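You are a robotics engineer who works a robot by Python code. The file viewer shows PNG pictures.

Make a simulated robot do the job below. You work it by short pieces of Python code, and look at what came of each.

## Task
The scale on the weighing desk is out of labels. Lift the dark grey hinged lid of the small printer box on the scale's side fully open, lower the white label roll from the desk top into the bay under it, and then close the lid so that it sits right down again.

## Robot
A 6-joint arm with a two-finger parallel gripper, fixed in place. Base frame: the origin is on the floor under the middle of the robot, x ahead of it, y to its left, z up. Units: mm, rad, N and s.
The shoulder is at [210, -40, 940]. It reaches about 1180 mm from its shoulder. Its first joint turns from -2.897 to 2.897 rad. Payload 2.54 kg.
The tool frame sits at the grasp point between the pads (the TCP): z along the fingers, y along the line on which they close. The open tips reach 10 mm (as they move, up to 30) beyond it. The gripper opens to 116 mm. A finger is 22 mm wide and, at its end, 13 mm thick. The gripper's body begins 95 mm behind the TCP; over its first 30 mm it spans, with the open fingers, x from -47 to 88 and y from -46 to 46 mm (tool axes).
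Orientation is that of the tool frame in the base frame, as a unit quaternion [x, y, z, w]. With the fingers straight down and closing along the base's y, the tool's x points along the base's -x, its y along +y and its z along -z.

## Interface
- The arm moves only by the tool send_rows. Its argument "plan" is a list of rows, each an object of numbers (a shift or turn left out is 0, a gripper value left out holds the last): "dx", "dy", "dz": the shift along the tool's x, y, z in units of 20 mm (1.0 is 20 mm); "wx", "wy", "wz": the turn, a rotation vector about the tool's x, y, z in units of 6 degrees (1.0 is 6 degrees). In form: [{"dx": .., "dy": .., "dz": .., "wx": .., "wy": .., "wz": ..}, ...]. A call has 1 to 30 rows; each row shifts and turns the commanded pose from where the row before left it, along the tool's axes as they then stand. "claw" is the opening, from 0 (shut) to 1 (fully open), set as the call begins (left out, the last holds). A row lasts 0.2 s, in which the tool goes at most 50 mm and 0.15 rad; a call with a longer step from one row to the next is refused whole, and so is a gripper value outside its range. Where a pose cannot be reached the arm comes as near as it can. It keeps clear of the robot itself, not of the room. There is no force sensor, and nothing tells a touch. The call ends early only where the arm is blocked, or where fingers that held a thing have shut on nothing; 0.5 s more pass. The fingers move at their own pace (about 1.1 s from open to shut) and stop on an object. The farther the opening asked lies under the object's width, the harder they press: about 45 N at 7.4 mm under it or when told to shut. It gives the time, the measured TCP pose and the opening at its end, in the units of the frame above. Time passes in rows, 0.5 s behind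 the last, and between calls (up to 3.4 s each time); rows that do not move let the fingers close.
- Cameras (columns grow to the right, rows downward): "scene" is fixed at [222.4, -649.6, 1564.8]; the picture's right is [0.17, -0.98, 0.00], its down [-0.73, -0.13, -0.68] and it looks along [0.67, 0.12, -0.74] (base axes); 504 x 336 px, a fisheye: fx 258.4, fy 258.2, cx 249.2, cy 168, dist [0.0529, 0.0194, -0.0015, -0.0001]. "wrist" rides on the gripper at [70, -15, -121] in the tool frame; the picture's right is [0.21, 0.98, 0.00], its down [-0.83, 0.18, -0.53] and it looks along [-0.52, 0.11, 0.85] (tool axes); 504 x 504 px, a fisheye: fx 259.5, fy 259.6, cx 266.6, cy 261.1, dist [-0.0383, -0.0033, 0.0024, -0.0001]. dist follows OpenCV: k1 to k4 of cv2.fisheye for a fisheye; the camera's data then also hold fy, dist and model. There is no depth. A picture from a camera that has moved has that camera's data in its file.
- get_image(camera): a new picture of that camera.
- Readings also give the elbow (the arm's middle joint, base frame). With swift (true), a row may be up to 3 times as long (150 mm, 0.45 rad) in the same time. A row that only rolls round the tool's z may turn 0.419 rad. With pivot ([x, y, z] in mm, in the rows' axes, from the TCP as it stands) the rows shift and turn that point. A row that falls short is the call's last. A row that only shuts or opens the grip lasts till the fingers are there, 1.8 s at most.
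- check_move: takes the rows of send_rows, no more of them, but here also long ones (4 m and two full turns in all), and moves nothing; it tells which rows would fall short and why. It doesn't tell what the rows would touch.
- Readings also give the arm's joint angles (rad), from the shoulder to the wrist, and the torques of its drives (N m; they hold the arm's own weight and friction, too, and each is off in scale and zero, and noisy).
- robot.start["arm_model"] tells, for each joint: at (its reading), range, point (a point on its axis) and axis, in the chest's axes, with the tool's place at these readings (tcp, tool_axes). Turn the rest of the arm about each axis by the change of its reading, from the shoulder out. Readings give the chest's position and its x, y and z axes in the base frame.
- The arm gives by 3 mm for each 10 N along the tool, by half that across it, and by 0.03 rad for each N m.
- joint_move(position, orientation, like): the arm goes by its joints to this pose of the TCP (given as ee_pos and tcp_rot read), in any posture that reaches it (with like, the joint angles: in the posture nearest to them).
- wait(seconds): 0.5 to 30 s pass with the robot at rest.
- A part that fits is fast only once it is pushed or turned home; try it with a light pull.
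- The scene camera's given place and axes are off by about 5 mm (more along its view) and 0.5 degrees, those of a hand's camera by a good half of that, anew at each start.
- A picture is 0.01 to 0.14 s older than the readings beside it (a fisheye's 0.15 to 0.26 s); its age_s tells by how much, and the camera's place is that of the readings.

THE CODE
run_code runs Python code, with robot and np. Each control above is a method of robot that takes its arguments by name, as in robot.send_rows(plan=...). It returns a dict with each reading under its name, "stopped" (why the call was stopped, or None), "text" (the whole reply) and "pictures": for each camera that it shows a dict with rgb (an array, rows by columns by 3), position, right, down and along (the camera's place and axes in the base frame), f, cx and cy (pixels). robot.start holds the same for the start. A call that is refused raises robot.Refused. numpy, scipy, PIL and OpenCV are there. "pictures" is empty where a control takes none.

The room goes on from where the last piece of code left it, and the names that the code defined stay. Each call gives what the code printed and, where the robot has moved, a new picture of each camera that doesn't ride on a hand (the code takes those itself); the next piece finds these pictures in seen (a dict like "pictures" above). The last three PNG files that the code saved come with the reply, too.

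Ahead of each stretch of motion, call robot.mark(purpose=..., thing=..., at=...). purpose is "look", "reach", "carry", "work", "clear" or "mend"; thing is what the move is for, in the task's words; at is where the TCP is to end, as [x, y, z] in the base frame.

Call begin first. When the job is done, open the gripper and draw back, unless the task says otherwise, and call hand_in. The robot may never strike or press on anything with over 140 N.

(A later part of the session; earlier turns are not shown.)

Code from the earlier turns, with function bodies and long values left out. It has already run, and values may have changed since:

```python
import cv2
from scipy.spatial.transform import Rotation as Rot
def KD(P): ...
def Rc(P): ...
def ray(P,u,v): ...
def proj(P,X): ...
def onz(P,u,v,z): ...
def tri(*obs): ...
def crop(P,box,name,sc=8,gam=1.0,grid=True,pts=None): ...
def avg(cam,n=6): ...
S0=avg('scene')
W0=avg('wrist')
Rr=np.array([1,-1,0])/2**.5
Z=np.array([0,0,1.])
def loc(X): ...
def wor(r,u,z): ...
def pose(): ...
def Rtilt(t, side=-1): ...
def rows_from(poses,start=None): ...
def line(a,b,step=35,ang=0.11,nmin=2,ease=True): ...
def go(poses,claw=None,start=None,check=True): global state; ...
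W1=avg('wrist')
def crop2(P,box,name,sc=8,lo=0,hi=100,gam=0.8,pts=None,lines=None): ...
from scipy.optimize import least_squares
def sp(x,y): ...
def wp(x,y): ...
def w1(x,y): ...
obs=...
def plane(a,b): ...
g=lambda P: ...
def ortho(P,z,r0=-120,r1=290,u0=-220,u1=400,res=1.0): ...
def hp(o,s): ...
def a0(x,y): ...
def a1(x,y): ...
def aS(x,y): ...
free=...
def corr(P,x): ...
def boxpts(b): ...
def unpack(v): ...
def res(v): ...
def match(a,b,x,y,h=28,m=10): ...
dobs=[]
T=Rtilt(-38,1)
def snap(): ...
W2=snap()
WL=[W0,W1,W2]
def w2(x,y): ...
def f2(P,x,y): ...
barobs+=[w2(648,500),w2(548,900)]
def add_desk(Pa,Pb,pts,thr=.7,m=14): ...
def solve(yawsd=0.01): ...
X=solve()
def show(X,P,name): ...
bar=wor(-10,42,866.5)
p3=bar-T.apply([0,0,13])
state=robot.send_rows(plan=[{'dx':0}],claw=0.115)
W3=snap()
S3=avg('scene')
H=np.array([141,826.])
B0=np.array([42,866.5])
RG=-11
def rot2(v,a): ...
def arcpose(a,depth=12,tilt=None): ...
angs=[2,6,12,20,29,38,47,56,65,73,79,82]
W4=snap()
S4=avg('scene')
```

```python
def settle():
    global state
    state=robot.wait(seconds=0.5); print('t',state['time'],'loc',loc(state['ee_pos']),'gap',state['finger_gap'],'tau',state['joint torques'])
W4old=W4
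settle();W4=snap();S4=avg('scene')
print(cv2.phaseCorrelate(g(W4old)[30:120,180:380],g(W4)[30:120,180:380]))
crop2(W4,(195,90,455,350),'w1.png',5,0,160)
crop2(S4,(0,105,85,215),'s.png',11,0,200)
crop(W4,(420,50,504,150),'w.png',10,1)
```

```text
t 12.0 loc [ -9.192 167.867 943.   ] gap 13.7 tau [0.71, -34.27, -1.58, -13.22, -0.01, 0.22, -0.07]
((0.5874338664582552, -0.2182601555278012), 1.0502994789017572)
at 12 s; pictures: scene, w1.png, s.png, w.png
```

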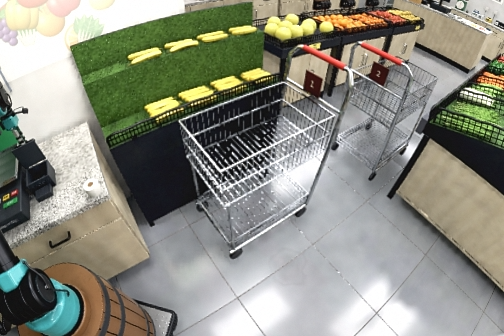

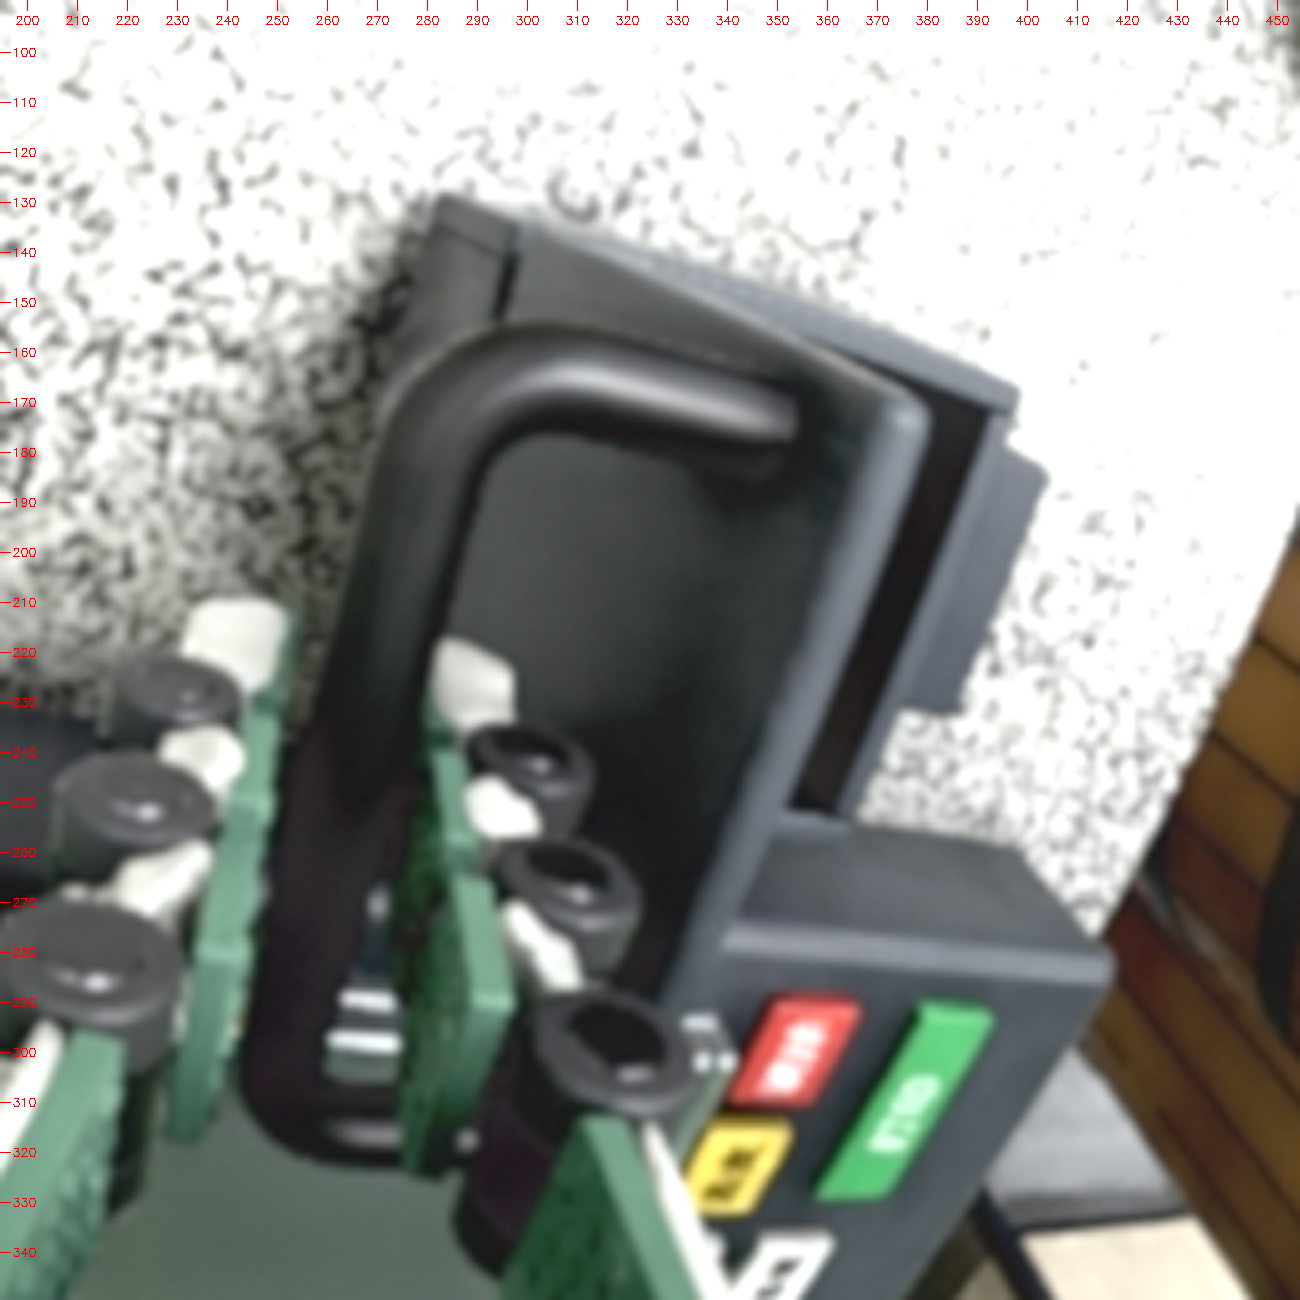

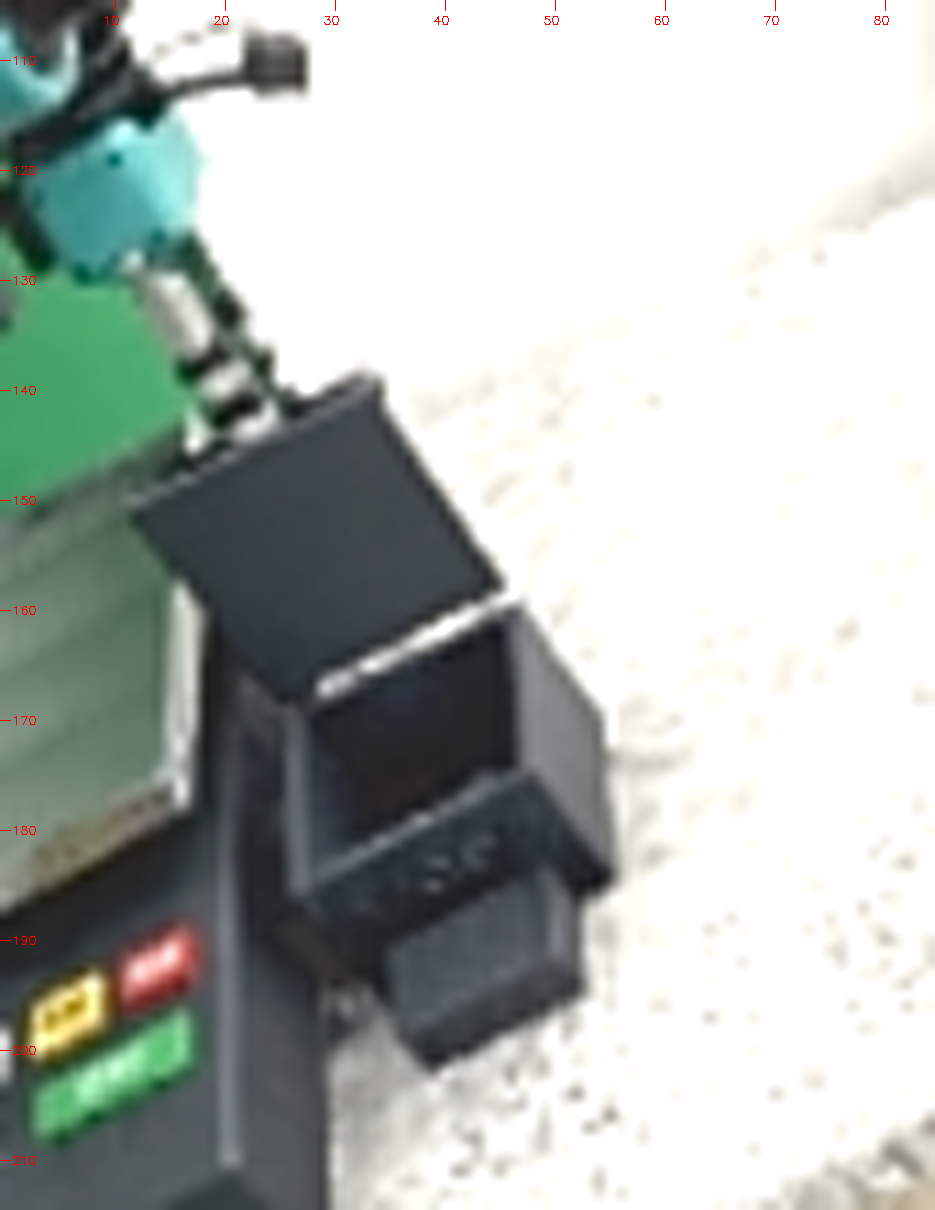

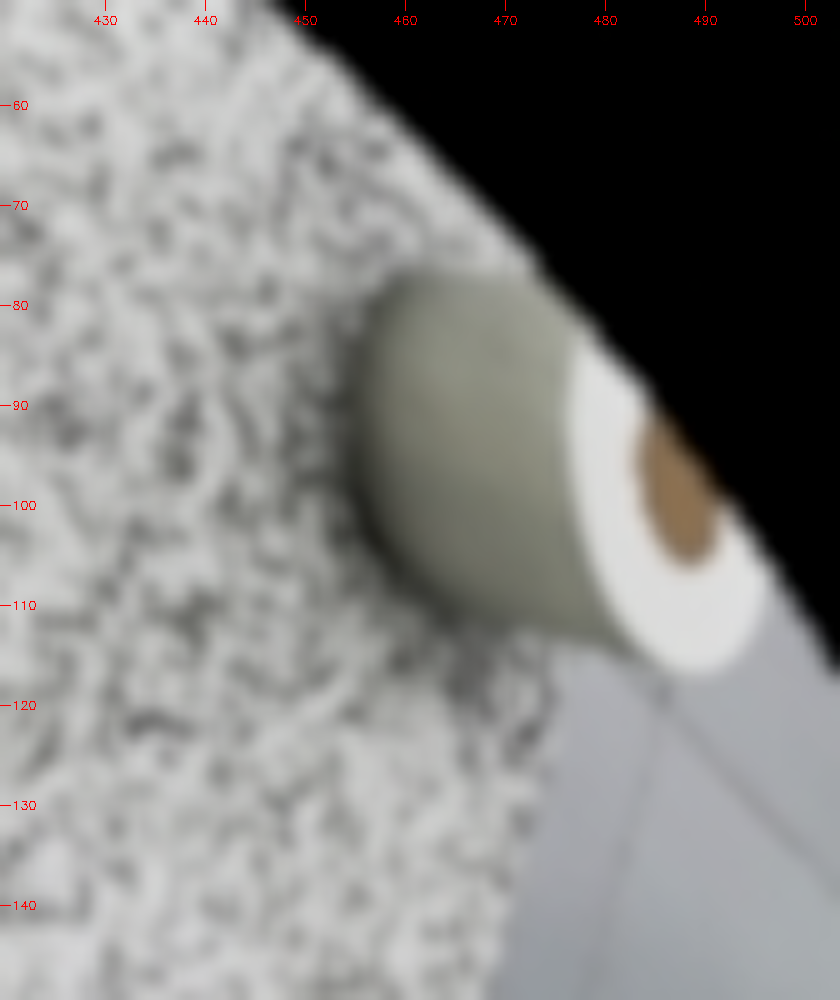

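```python
W3['id']=3;W4['id']=4;WL=[W0,W1,W2,W3,W4]
X['e']=np.vstack([X['e'],np.zeros((2,6))])
def w3(x,y): return (W3,165+x/5-.5,90+y/5-.5)
def w4(x,y): return (W4,195+x/5-.5,90+y/5-.5)
obs['BR'].append(w3(235,130));obs['FR'].append(w3(925,315));obs['footR'].append(w3(750,340));obs['BL'].append(w3(135,765))
barobs+=[w3(548,500),w3(440,1000)]
free[0].append(w4(797,1050));free[1].append(w4(737,1167));free[6].append((W4,420+67.7-.5,50+48.8-.5))
add_desk(W2,W3,[(10,-80),(100,-50),(100,20),(160,20),(100,90),(160,90),(110,160),(170,160),(160,230),(60,300)])
add_desk(W2,W4,[(100,-50),(100,20),(160,20),(100,90),(160,90),(110,160),(170,160),(160,230),(60,300),(160,300)])
add_desk(W0,W4,[(100,-50),(160,-50),(100,20),(160,20),(100,90),(160,90),(220,40),(170,160),(160,230)],thr=.6)
def res(v):
    x=unpack(v); C={id(P):corr(P,x) for P in [S0]+WL}
    k=np.ones((len(WL),1));k[1]=6;k[2]=3
    out=[x['w'][:3]/3,x['w'][3:]/0.006,x['s'][:3]/6,x['s'][3:]/0.01,(x['e'][:,:3]/0.8/k).ravel(),(x['e'][:,3:]/0.003/k).ravel()]
    pts={i:[] for i in C}
    for o,d in zip(dobs,x['d']):
        Xw=wor(d[0],d[1],x['b'][6])
        for P,u,vv in o: pts[id(P)].append([*Xw,u,vv,0.4])
    for o,Xw in zip(free,x['f']):
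        for P,u,vv in o: pts[id(P)].append([*Xw,u,vv,0.6])
    B=boxpts(x['b'])
    for k in ['FR','FL','BR','BL','footR','footL']:
        for P,u,vv in obs[k]: pts[id(P)].append([*B[k],u,vv,0.8])
    for i,a in pts.items():
        a=np.array(a); out.append(((proj(C[i],a[:,:3])-a[:,3:5])/a[:,5:]).ravel())
    for P,u,vv in barobs:
        Q=C[id(P)]; n=np.cross(B['hR']-Q['position'],B['hL']-Q['position']); n/=np.linalg.norm(n); out.append([n@ray(Q,u,vv)*260/0.7])
    return np.concatenate(out)
X=solve();print([loc(f) for f in X['f']])
def onr(P,u,v,r):
    d=ray(P,u,v); return loc(P['position']+d*(r-loc(P['position'])[0])/(d@Rr))
C4=corr(W4,X);CS=corr(S4,X);b=X['b'];rR=b[0]+b[3]/2
print('lid top front R',onr(C4,*w4(897,395)[1:],rR),'under',onr(C4,*w4(932,410)[1:],rR),'lid back',onr(C4,*w4(520,222)[1:],rR),'foot',onr(C4,*w4(785,420)[1:],b[0]+b[8]))
print('scene lid corners',onr(CS,372/11-.5,105+385/11-.5,rR),onr(CS,130/11-.5,105+515/11-.5,rR-b[3]),onr(CS,503/11-.5,105+583/11-.5,rR))
print('rim',onr(CS,520/11-.5,105+598/11-.5,rR),onr(CS,527/11-.5,105+778/11-.5,rR), loc(onz(C4,*w4(1020,387)[1:],b[5]-5)),loc(onz(C4,*w4(985,408)[1:],b[5]-5)),loc(onz(C4,*w4(835,815)[1:],b[5]-5)))
```

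```text
10 -80 [-1.761  3.947  0.98 ]; 100 -50 [-0.236  3.601  0.86 ]; 100 20 [0.216 2.636 0.97 ]; 160 20 [1.072 3.002 0.85 ]; 100 90 [0.511 1.432 0.95 ]; 160 90 [1.376 1.844 0.97 ]; 110 160 [1.029 0.453 0.97 ]; 170 160 [1.89  0.859 0.99 ]; 160 230 [ 2.123 -0.507  0.97 ]; 60 300 [ 0.738 -2.596  0.95 ]; 
100 -50 [-0.172  8.052  0.95 ]; 100 20 [0.101 7.465 0.96 ]; 160 20 [0.633 7.916 0.97 ]; 100 90 [0.368 6.883 0.97 ]; 160 90 [0.912 7.313 0.97 ]; 110 160 [0.821 6.385 0.94 ]; 170 160 [1.295 6.845 0.96 ]; 160 230 [1.436 6.06  0.94 ]; 60 300 [0.812 4.571 0.89 ]; 160 300 [1.817 5.372 0.9  ]; 
100 -50 [-0.231  7.874  0.73 ]; 160 -50 [0.156 8.813 0.79 ]; 100 20 [-0.221  7.401  0.76 ]; 160 20 [0.473 8.137 0.8  ]; 100 90 [0.21  7.174 0.61 ]; 160 90 [0.764 6.877 0.72 ]; 220 40 [0.85  8.203 0.75 ]; 170 160 [0.423 6.616 0.61 ]; 160 230 [0.822 4.391 0.59 ]; 
rms 0.49035762777701813
w [-0.373  1.489 -2.587 -0.007 -0.001 -0.005] 
 +- [1.456 1.467 1.741 0.003 0.003 0.004]
s [ 1.616  1.715 -3.108 -0.009  0.003 -0.005] 
 +- [4.459 4.451 5.061 0.004 0.004 0.004]
b [ -9.378  17.313   0.001 119.089 117.573 839.829 759.076  20.007  49.804 873.912] 
 +- [1.457 1.403 0.006 1.3   1.407 2.589 1.821 0.535 0.578 2.422]
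e [[-0.01  -0.063 -0.064  0.001 -0.001 -0.   ]
 [-3.705 -3.863  3.276  0.006  0.005 -0.026]
 [-1.04  -0.709  2.082 -0.002 -0.002 -0.001]
 [ 0.079  0.173 -0.553 -0.001 -0.001  0.001]
 [ 0.112  0.038  0.35  -0.     0.001  0.001]] 
 +- [[0.792 0.787 0.776 0.002 0.003 0.002]
 [1.135 1.251 0.945 0.004 0.003 0.002]
 [0.886 0.961 0.836 0.003 0.003 0.002]
 [0.702 0.702 0.772 0.003 0.002 0.002]
 [0.74  0.737 0.73  0.003 0.002 0.002]]
[array([-127.678,    5.944,  839.817]), array([-171.565,    5.187,  839.946]), array([-224.567,  -34.584,  838.331]), array([-221.271,    6.513,  840.533]), array([-205.616,  329.176,  994.789]), array([-340.107,  337.906,  990.928]), array([ 223.83 , -137.687,  809.278]), array([-96.757, 330.092, 878.036])]
lid top front R [ 50.166 131.004 958.325] under [ 50.166 128.449 960.911] lid back [ 50.166 133.419 827.447] foot [ 40.425 125.64  929.489]
scene lid corners [ 50.166 132.293 958.981] [-68.923 134.571 954.362] [ 50.166 128.86  847.866]
rim [ 50.166 136.435 832.337] [ 50.166   6.904 838.348] [ 50.428  19.83  834.829] [ 43.078  27.091 834.829] [-58.939  24.712 834.829]
at 12 s; pictures: none, as the robot has not moved
```

```python
H=np.array([136,840.]); B0=np.array([37.3,874]); RG=-9.3
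def arcpose(a,depth=6,tilt=None):
    b=H+rot2(B0-H,a); t=min(-38+a*0.53,21) if tilt is None else tilt; R=Rtilt(t,1)
    return wor(RG,*b)-R.apply([0,0,depth]),R
def cw(P):
    Q=dict(P);Q['id']=0;x=dict(X);x['e']=np.zeros((1,6));return corr(Q,x)
def lidlines(a):
    f=lambda r,u,z: wor(r,*(H+rot2(np.array([u,z])-H,a)))
    rR,rL=50.2,-68.9
    return [(f(rR,17.3,840),f(rL,17.3,840)),(f(rR,17.3,840),f(rR,136,840)),(f(rL,17.3,840),f(rL,136,840)),(f(40.4,37.3,874),f(-59.2,37.3,874)),(f(40.4,37.3,874),f(40.4,37.3,840))]
robot.mark(purpose='work',thing='printer lid',at=arcpose(101)[0].tolist())
go([arcpose(a) for a in (90,93.5,97,99.5,101,101)])
W5=snap();S5=avg('scene')
crop2(cw(W5),(195,90,455,350),'w1.png',5,0,160,lines=lidlines(101))
crop2(corr(S5,X),(0,105,85,215),'s.png',11,0,200,lines=lidlines(101))
```

```text
stopped None t 13.6 loc [-10.324 188.232 936.9  ] err [-1.024 -1.583  0.72 ] rot err [-0.001  0.002 -0.   ] gap 14.2
 q [-0.766, 0.86, 0.0, 1.716, -0.009, 1.845, -1.592] tau [0.06, -34.85, -1.48, -13.52, 0.14, -1.0, -0.14]
at 14 s; pictures: scene, w1.png, s.png
```

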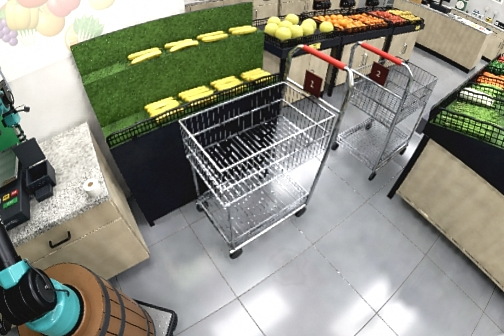

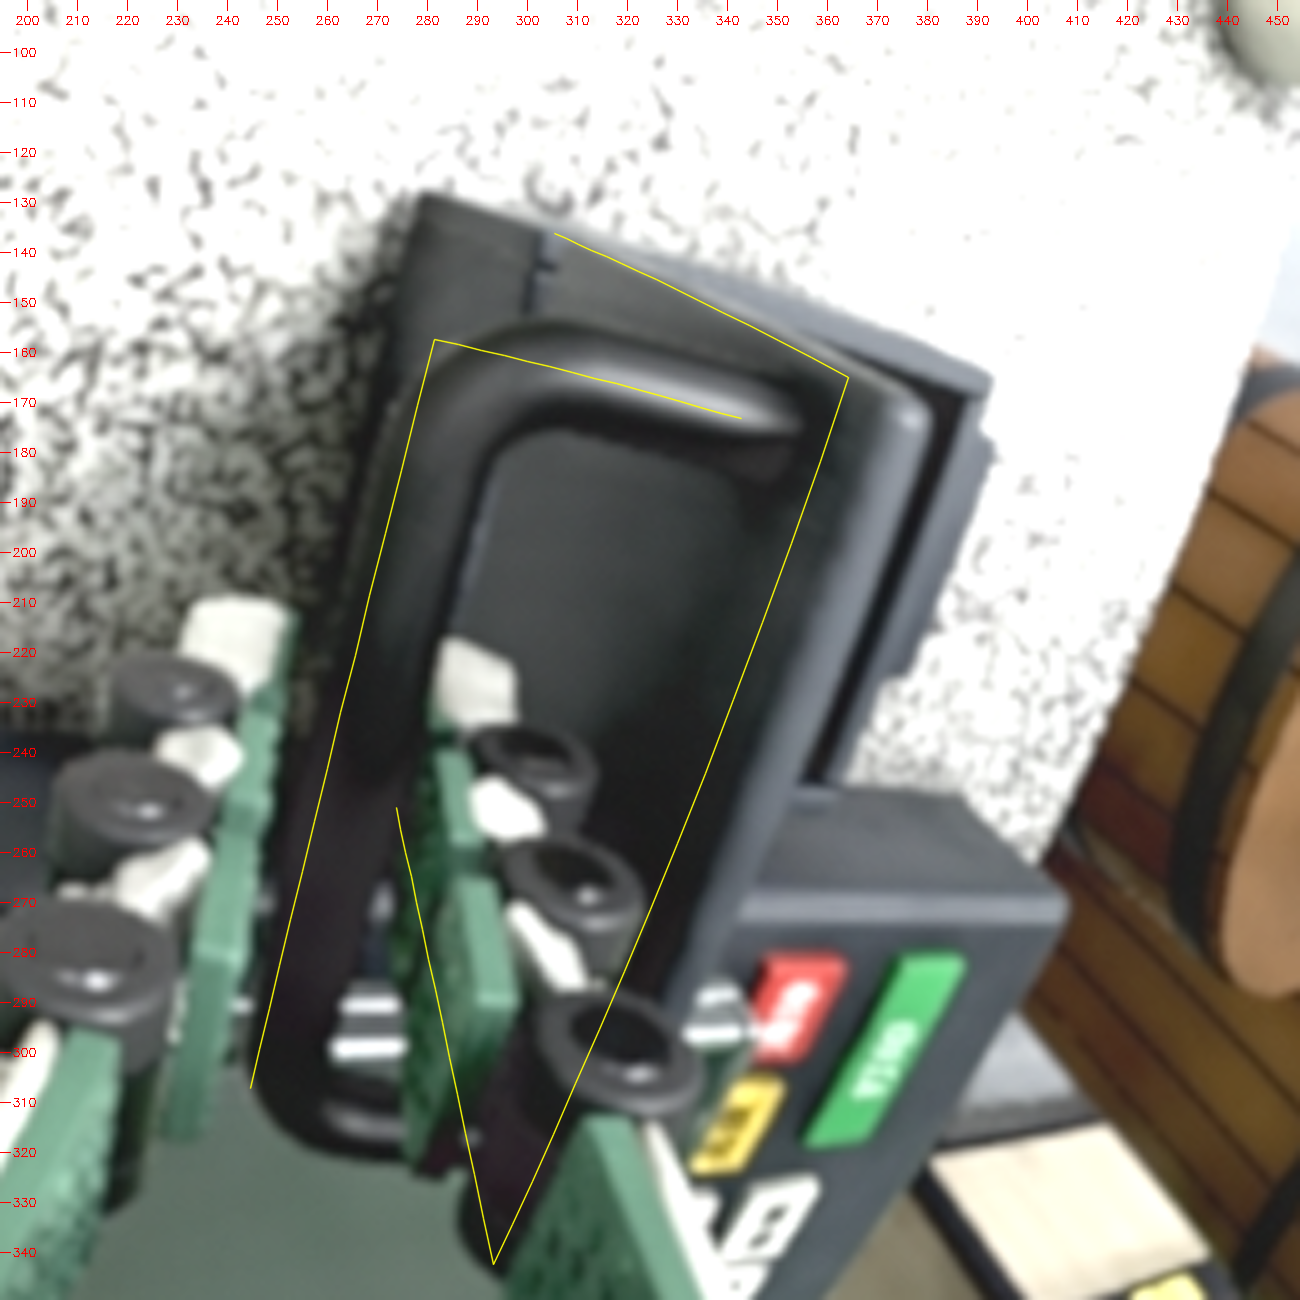

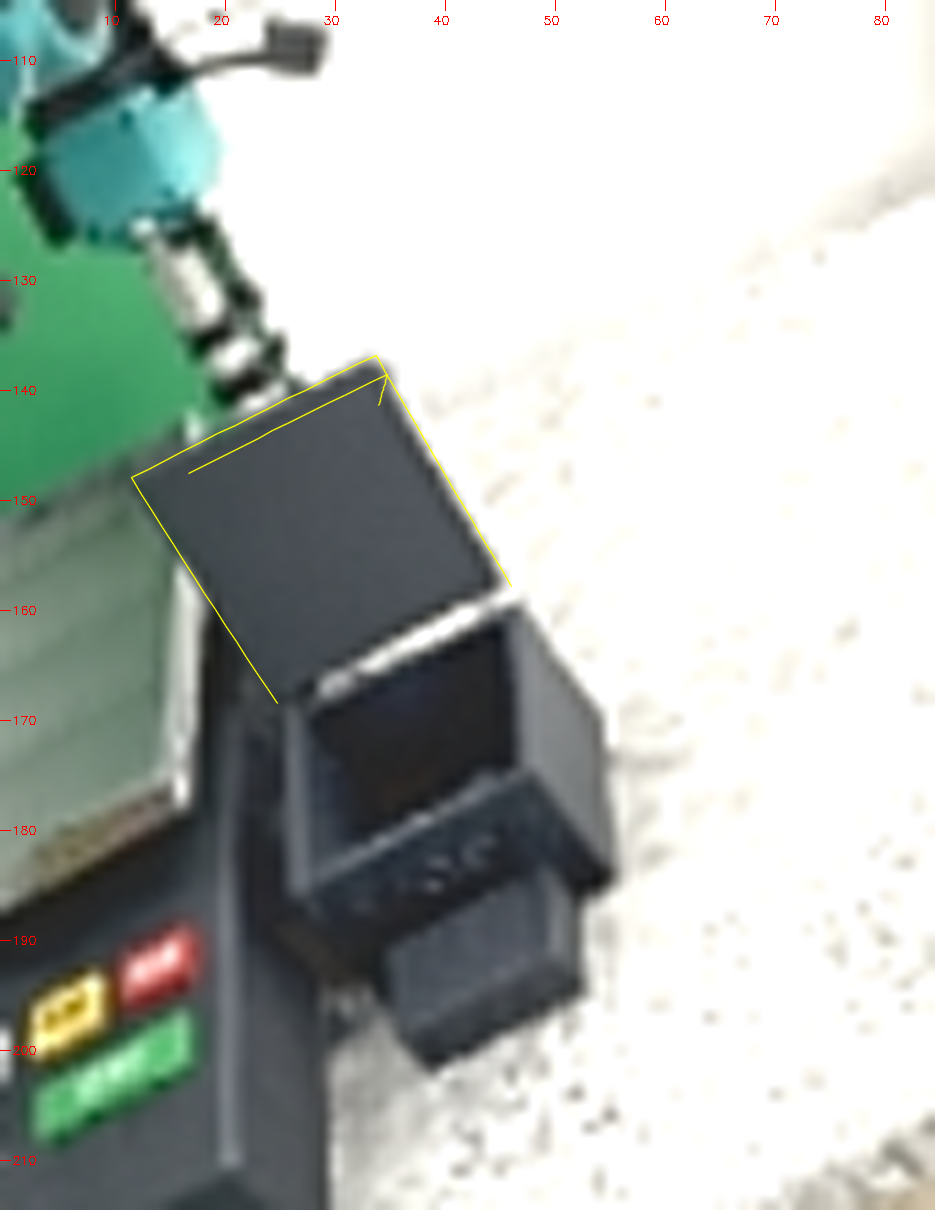

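```python
robot.mark(purpose='work',thing='printer lid',at=arcpose(102.5)[0].tolist())
go([arcpose(a) for a in (102.5,102.5)],start=arcpose(101))
W6=snap();S6=avg('scene')
crop2(cw(W6),(195,90,455,350),'w1.png',5,0,160,lines=lidlines(101))
```

```text
stopped None t 14.3 loc [-10.324 188.798 936.8  ] err [-1.024 -3.446  2.04 ] rot err [-0.002 -0.001  0.001] gap 14.7
 q [-0.766, 0.873, 0.0, 1.709, -0.003, 1.857, -1.59] tau [1.09, -32.32, -1.32, -13.22, -0.13, -2.65, -0.21]
at 14 s; pictures: scene, w1.png
```

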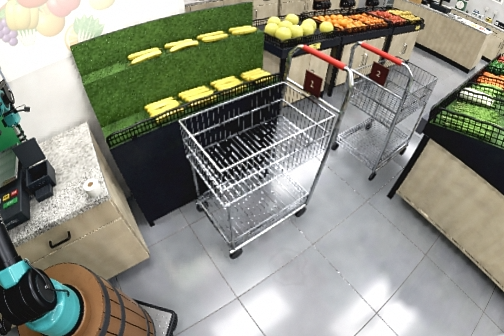

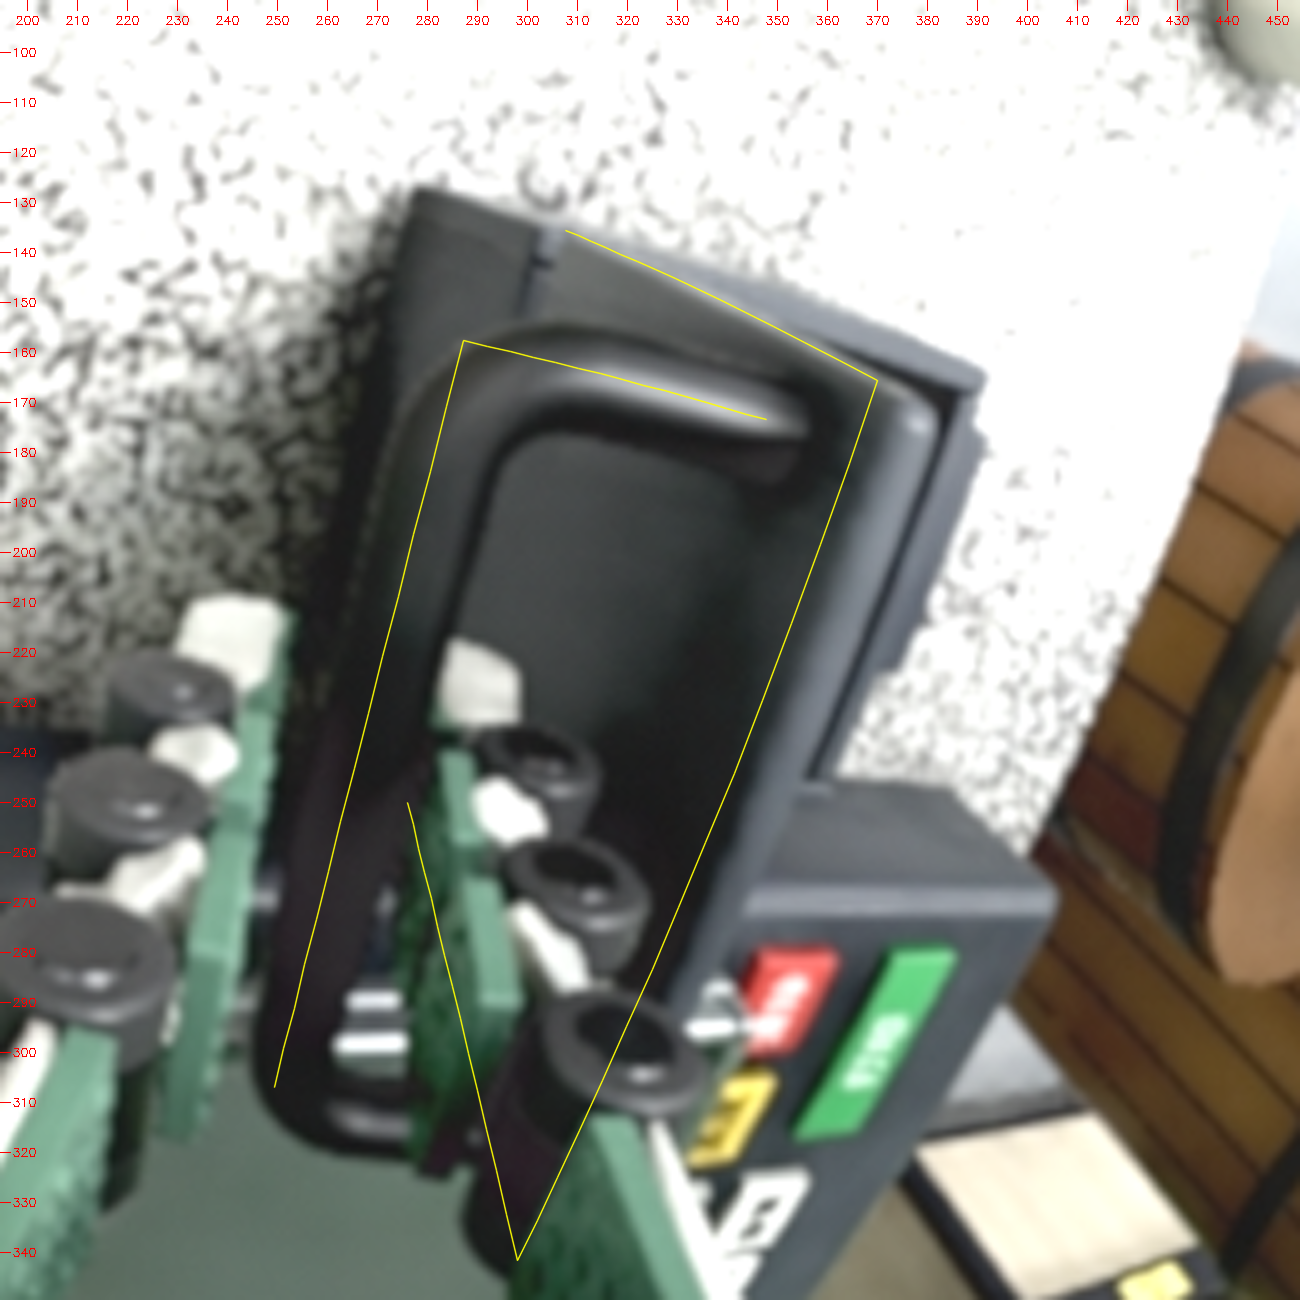

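```python
from scipy.interpolate import CubicSpline, PchipInterpolator
from scipy.spatial.transform import Slerp
def path(wps,step=38,ang=0.12,tail=True):
    P=np.array([w[0] for w in wps]); Rs=Rot.concatenate([w[1] for w in wps])
    d=[max(np.linalg.norm(P[i+1]-P[i])/step,(Rs[i].inv()*Rs[i+1]).magnitude()/ang,0.3) for i in range(len(P)-1)]
    s=np.r_[0,np.cumsum(d)]; f=PchipInterpolator(s,P); sl=Slerp(s,Rs); n=max(3,int(np.ceil(s[-1]*1.45)))
    t=np.arange(1,n+1)/n; t=np.clip((0.25*t+0.75*(0.5-0.5*np.cos(np.pi*t)))*s[-1],0,s[-1])
    out=[(f(x),sl(x)) for x in t]
    return out+([out[-1]] if tail else [])
pa,Ra=arcpose(99.5)
pout=pa-Ra.apply([0,0,62])
robot.mark(purpose='clear',thing='printer lid',at=pout.tolist())
go([(pa,Ra),(pa,Ra)]+path([(pa,Ra),(pout,Ra)],step=24,tail=False),claw=0.21,start=arcpose(102.5))
TG=Rot.from_matrix(np.array([[0,-1,0],[-1,0,0],[0,0,-1.]]).T)
roll=wor(223.8,-137.7,809.5)
Wt=snap()
crop2(cw(Wt),(195,90,455,350),'w1.png',4,0,160,lines=lidlines(100))
```

```text
stopped None t 15.9 loc [-10.819 204.99  998.3  ] err [-1.519  1.871  0.802] rot err [ 0.    -0.002  0.001] gap 23.9
 q [-0.766, 0.887, 0.0, 1.532, -0.003, 1.826, -1.59] tau [1.16, -37.47, -1.41, -13.27, -0.1, 0.4, -0.07]
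at 16 s; pictures: scene, w1.png
```

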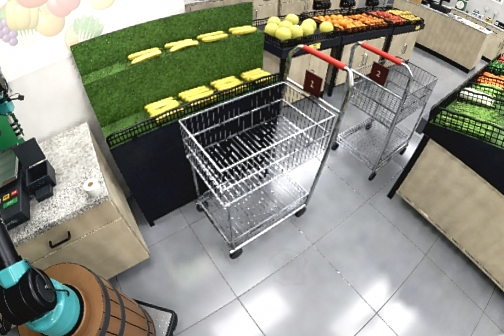

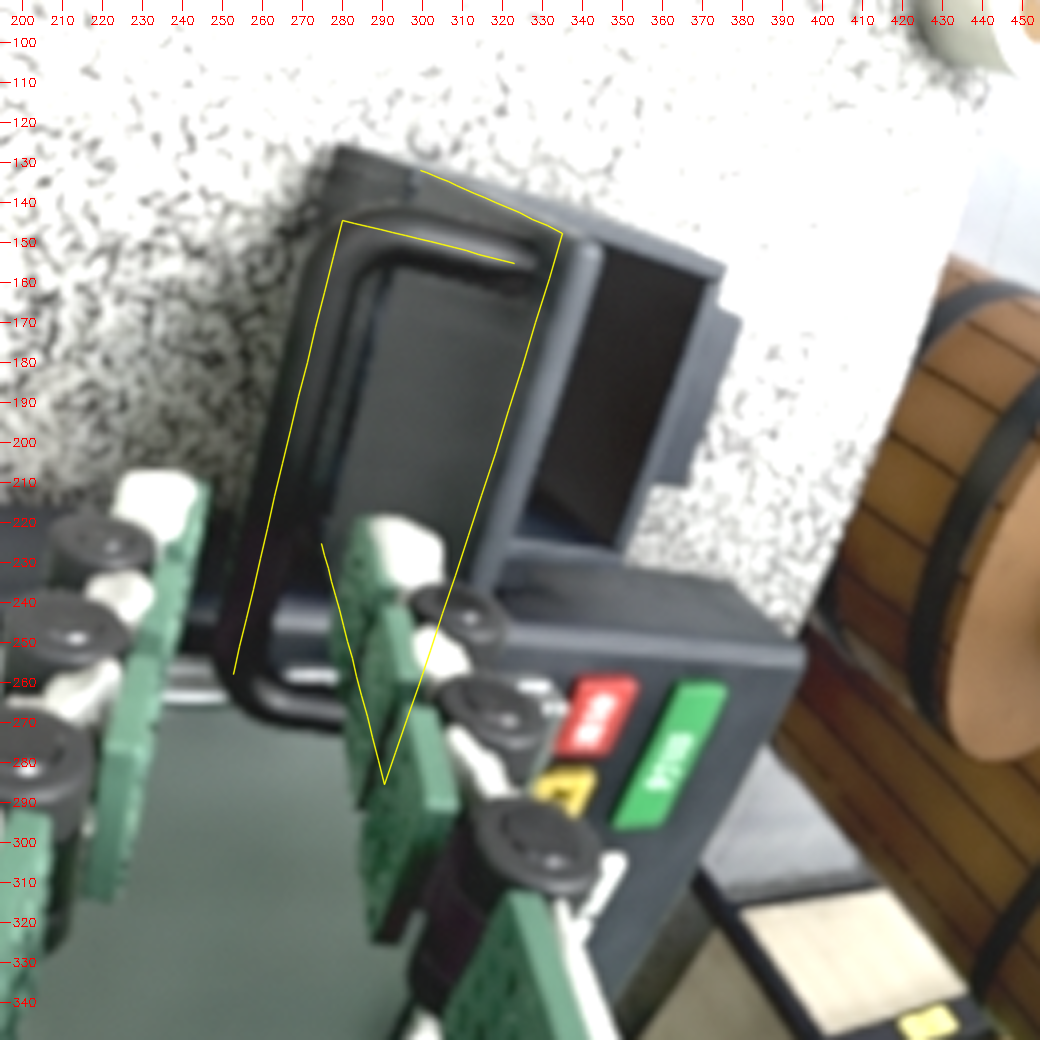

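```python
def mix(A,B,s): return A*Rot.from_rotvec((A.inv()*B).as_rotvec()*s)
pre=roll+Z*55
robot.mark(purpose='reach',thing='white label roll',at=pre.tolist())
ps=path([(pout,Ra),(wor(85,120,1003),mix(Ra,TG,.3)),(wor(195,-85,935),mix(Ra,TG,.85)),(pre,TG)],step=46,ang=.14);print(len(ps))
go(ps,claw=0.75,start=(pout,Ra))
W7=snap();S7=avg('scene')
def circ(c,rad,n=24): return [c+rad*np.array([np.cos(t),np.sin(t),0]) for t in np.linspace(0,2*np.pi,n,endpoint=False)]
crop(cw(W7),(0,0,504,504),'w.png',2,1,grid=False)
crop(cw(W7),(170,150,360,320),'w1.png',6,1.3,pts=circ(roll,30)+[roll]+circ(roll-Z*50,30))
crop(S7,(0,90,168,300),'s.png',5,0.8)
```

```text
16
stopped None t 19.3 loc [ 223.87  -135.765  865.9  ] err [0.07  1.935 1.4  ] rot err [-0.     0.    -0.006] gap 87.4
 q [-0.267, 0.244, 0.0, 2.293, 0.0, 1.571, -1.309] tau [0.04, -19.21, -1.47, -11.2, -0.09, 0.07, -0.03]
at 19 s; pictures: scene, w.png, w1.png, s.png
```

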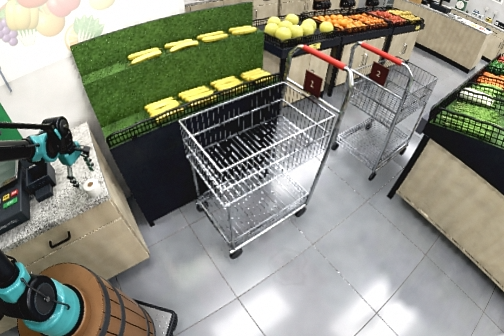

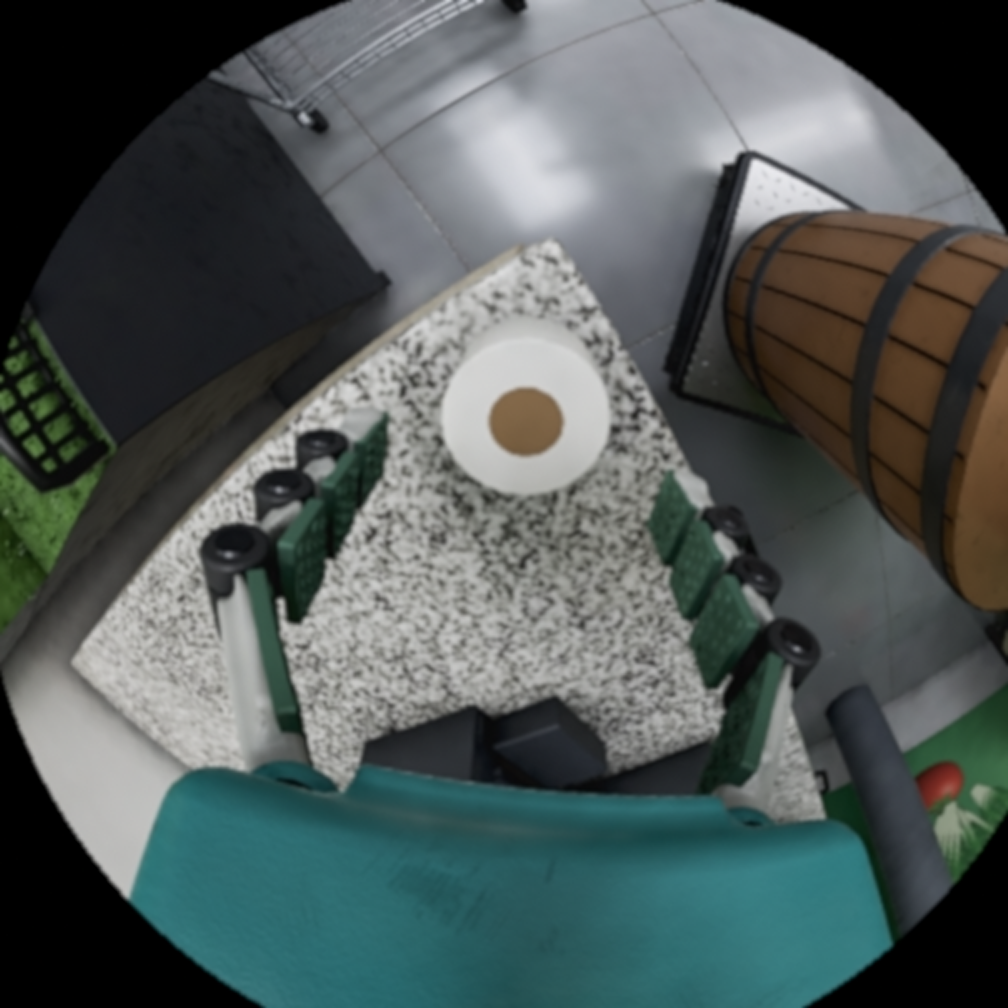

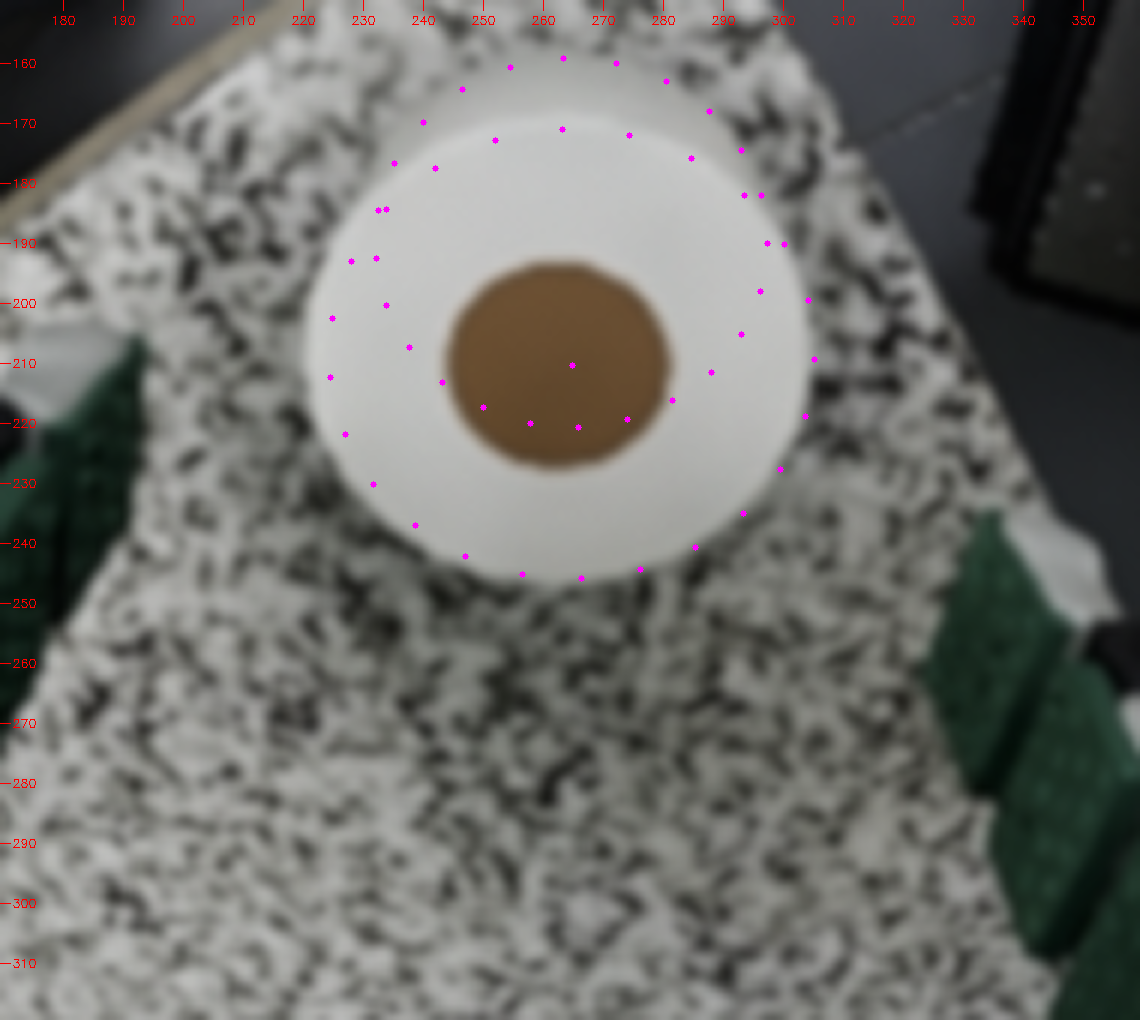

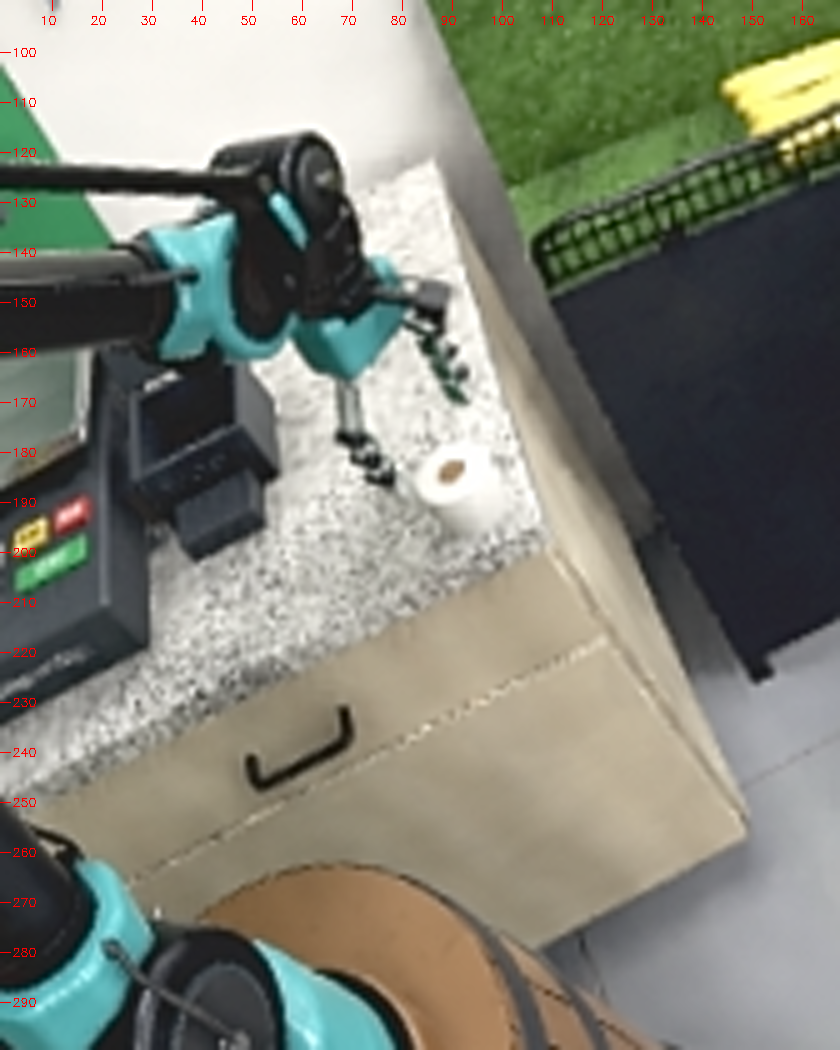

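```python
C7=cw(W7)
def w7(x,y): return (C7,170+x/6-.5,150+y/6-.5)
c=onz(*w7(558,367),810);print('roll',loc(c),c,'tcp',pose()[0])
print('rad',[round(float(np.linalg.norm(onz(*w7(*q),810)-c)),1) for q in [(305,360),(812,360),(560,113),(560,585)]])
def intool(P,u,v,xx):
    Q=cw(P);d=P['Rt'].inv().apply(ray(Q,u,v));c=P['Rt'].inv().apply(Q['position']-P['pt']);return c+d*(xx-c[0])/d[0]
for n,q in [('tipL',(387,411)),('tipR',(671,470)),('k1 outer L',(296,440)),('k2 outer L',(254,484)),('k3 outer L',(201,541)),('k1 outer R',(749,528)),('k2 outer R',(781,583)),('k3 outer R',(819,650))]:
    print(n,intool(W7,q[0]/2-.5,q[1]/2-.5,11))
Ct=cw(Wt)
def wt(x,y): return (Ct,195+x/4-.5,90+y/4-.5)
print('bay inner FR',loc(onz(*wt(703,283),835)),'FL',loc(onz(*wt(617,548),835)),'floor corner FL',onr(*wt(535,488),-61))
```

```text
roll [ 224.777 -136.235  810.   ] [696.609  91.726 810.   ] tcp [696.3  92.7 865.9]
rad [31.3, 31.3, 32.1, 30.7]
tipL [ 11.    -44.183  18.314]
tipR [11.    43.274 16.421]
k1 outer L [ 11.    -61.768  -9.935]
k2 outer L [ 11.   -62.32 -33.58]
k3 outer L [ 11.    -63.477 -55.924]
k1 outer R [ 11.     60.701 -10.727]
k2 outer R [ 11.     60.508 -35.13 ]
k3 outer R [ 11.     61.026 -57.99 ]
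bay inner FR [ 41.342  25.291 835.   ] FL [-60.326  21.977 835.   ] floor corner FL [-61.     30.981 784.818]
at 19 s; pictures: none, as the robot has not moved
```

```python
pg=np.array([696.3,91.7,807.])
robot.mark(purpose='reach',thing='white label roll',at=pg.tolist())
go(path([pose(),(pg,TG)],step=22,tail=False))
state=robot.send_rows(plan=[{'dx':0}],claw=0.47);print(state['text'])
W8=snap();S8=avg('scene')
crop(cw(W8),(130,130,400,380),'w1.png',4,1.1)
crop(S8,(40,130,130,230),'s.png',8,1)
```

```text
stopped None t 20.5 loc [ 223.941 -137.674  805.8  ] err [-0.636 -1.202 -1.2  ] rot err [-0.001  0.001  0.003] gap 87.4
 q [-0.265, 0.353, 0.0, 2.461, 0.0, 1.573, -1.302] tau [0.24, -19.2, -0.78, -9.23, 0.0, 0.06, -0.01]
time: 21.4
ee_pos: [695.4, 91.4, 805.8]
tcp_rot: [-0.706, 0.708, 0.001, -0.002]
finger_gap: 63.3
joint angles: [-0.265, 0.354, 0.0, 2.459, 0.0, 1.574, -1.302]
joint torques: [0.53, -19.9, -1.35, -9.42, -0.02, 0.05, -0.06]
elbow: [358.7, 1.6, 1357.7]
joints allow a turn about the tool's z of: [4.189, -1.571]
chest position: [209.5, -0.2, 938.8]
chest axes: [[1.0, 0.0, -0.0004], [0.0, 1.0, -0.0001], [0.0004, 0.0001, 1.0]]
at 21 s; pictures: scene, w1.png, s.png
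```

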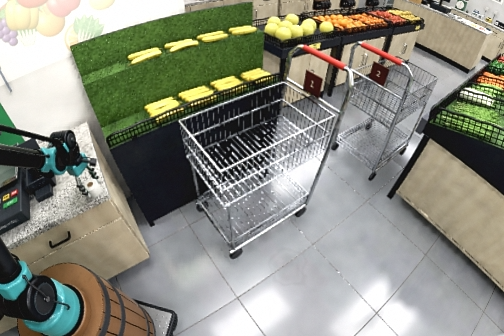

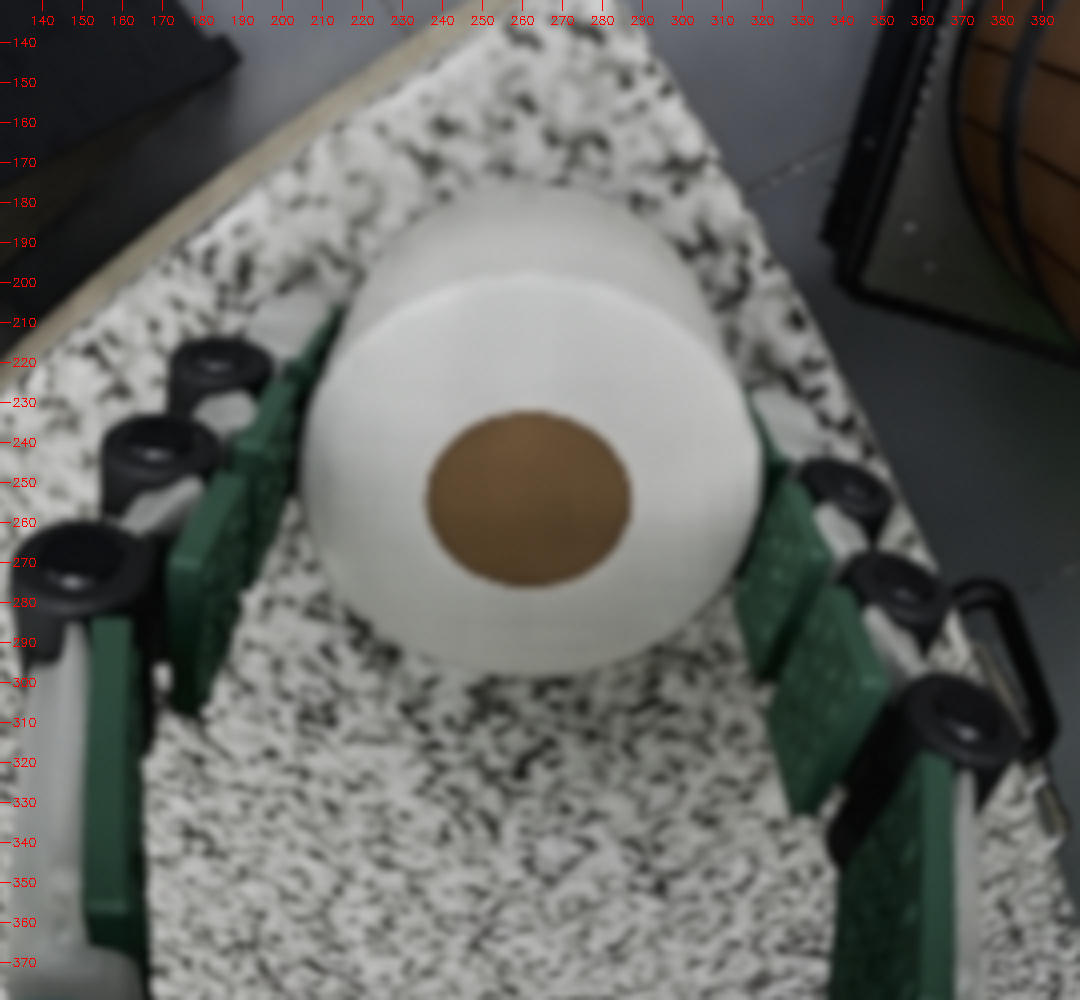

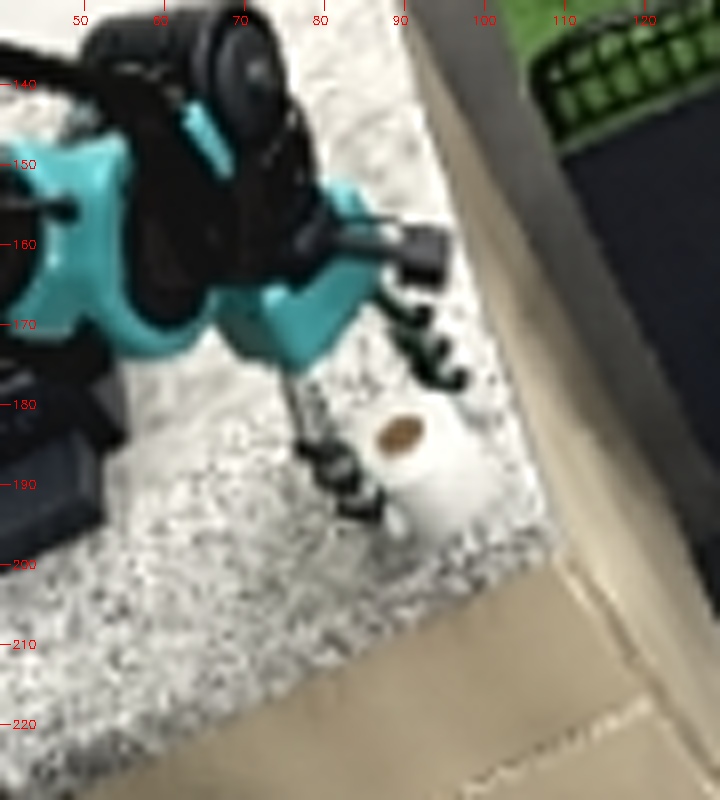

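```python
pb=wor(-9.4,75,899)
robot.mark(purpose='carry',thing='white label roll',at=pb.tolist())
p0,_=pose()
ps=path([(p0,TG),(wor(218,-132,845),TG),(wor(150,-70,900),TG),(wor(40,30,910),TG),(pb,TG)],step=40);print(len(ps))
go(ps,start=(p0,TG))
W9=snap();S9=avg('scene')
def sq(r0,r1,u0,u1,z):
    c=[wor(r0,u0,z),wor(r1,u0,z),wor(r1,u1,z),wor(r0,u1,z)];return [(c[i],c[(i+1)%4]) for i in range(4)]
crop(cw(W9),(0,0,504,504),'w.png',2,0.7,grid=False)
crop2(cw(W9),(130,90,400,340),'w1.png',5,0,160,lines=sq(-61,43,24.5,128.5,835))
crop(S9,(0,100,90,220),'s.png',9,0.8)
```

```text
15
stopped None t 25.2 loc [ -8.485  75.943 899.4  ] err [0.915 0.943 0.4  ] rot err [-0.004  0.001  0.003] gap 63.3
 q [-0.757, 0.475, 0.0, 2.077, 0.002, 1.574, -0.81] tau [0.67, -27.54, -1.0, -13.0, -0.01, 0.03, -0.09]
at 25 s; pictures: scene, w.png, w1.png, s.png
```

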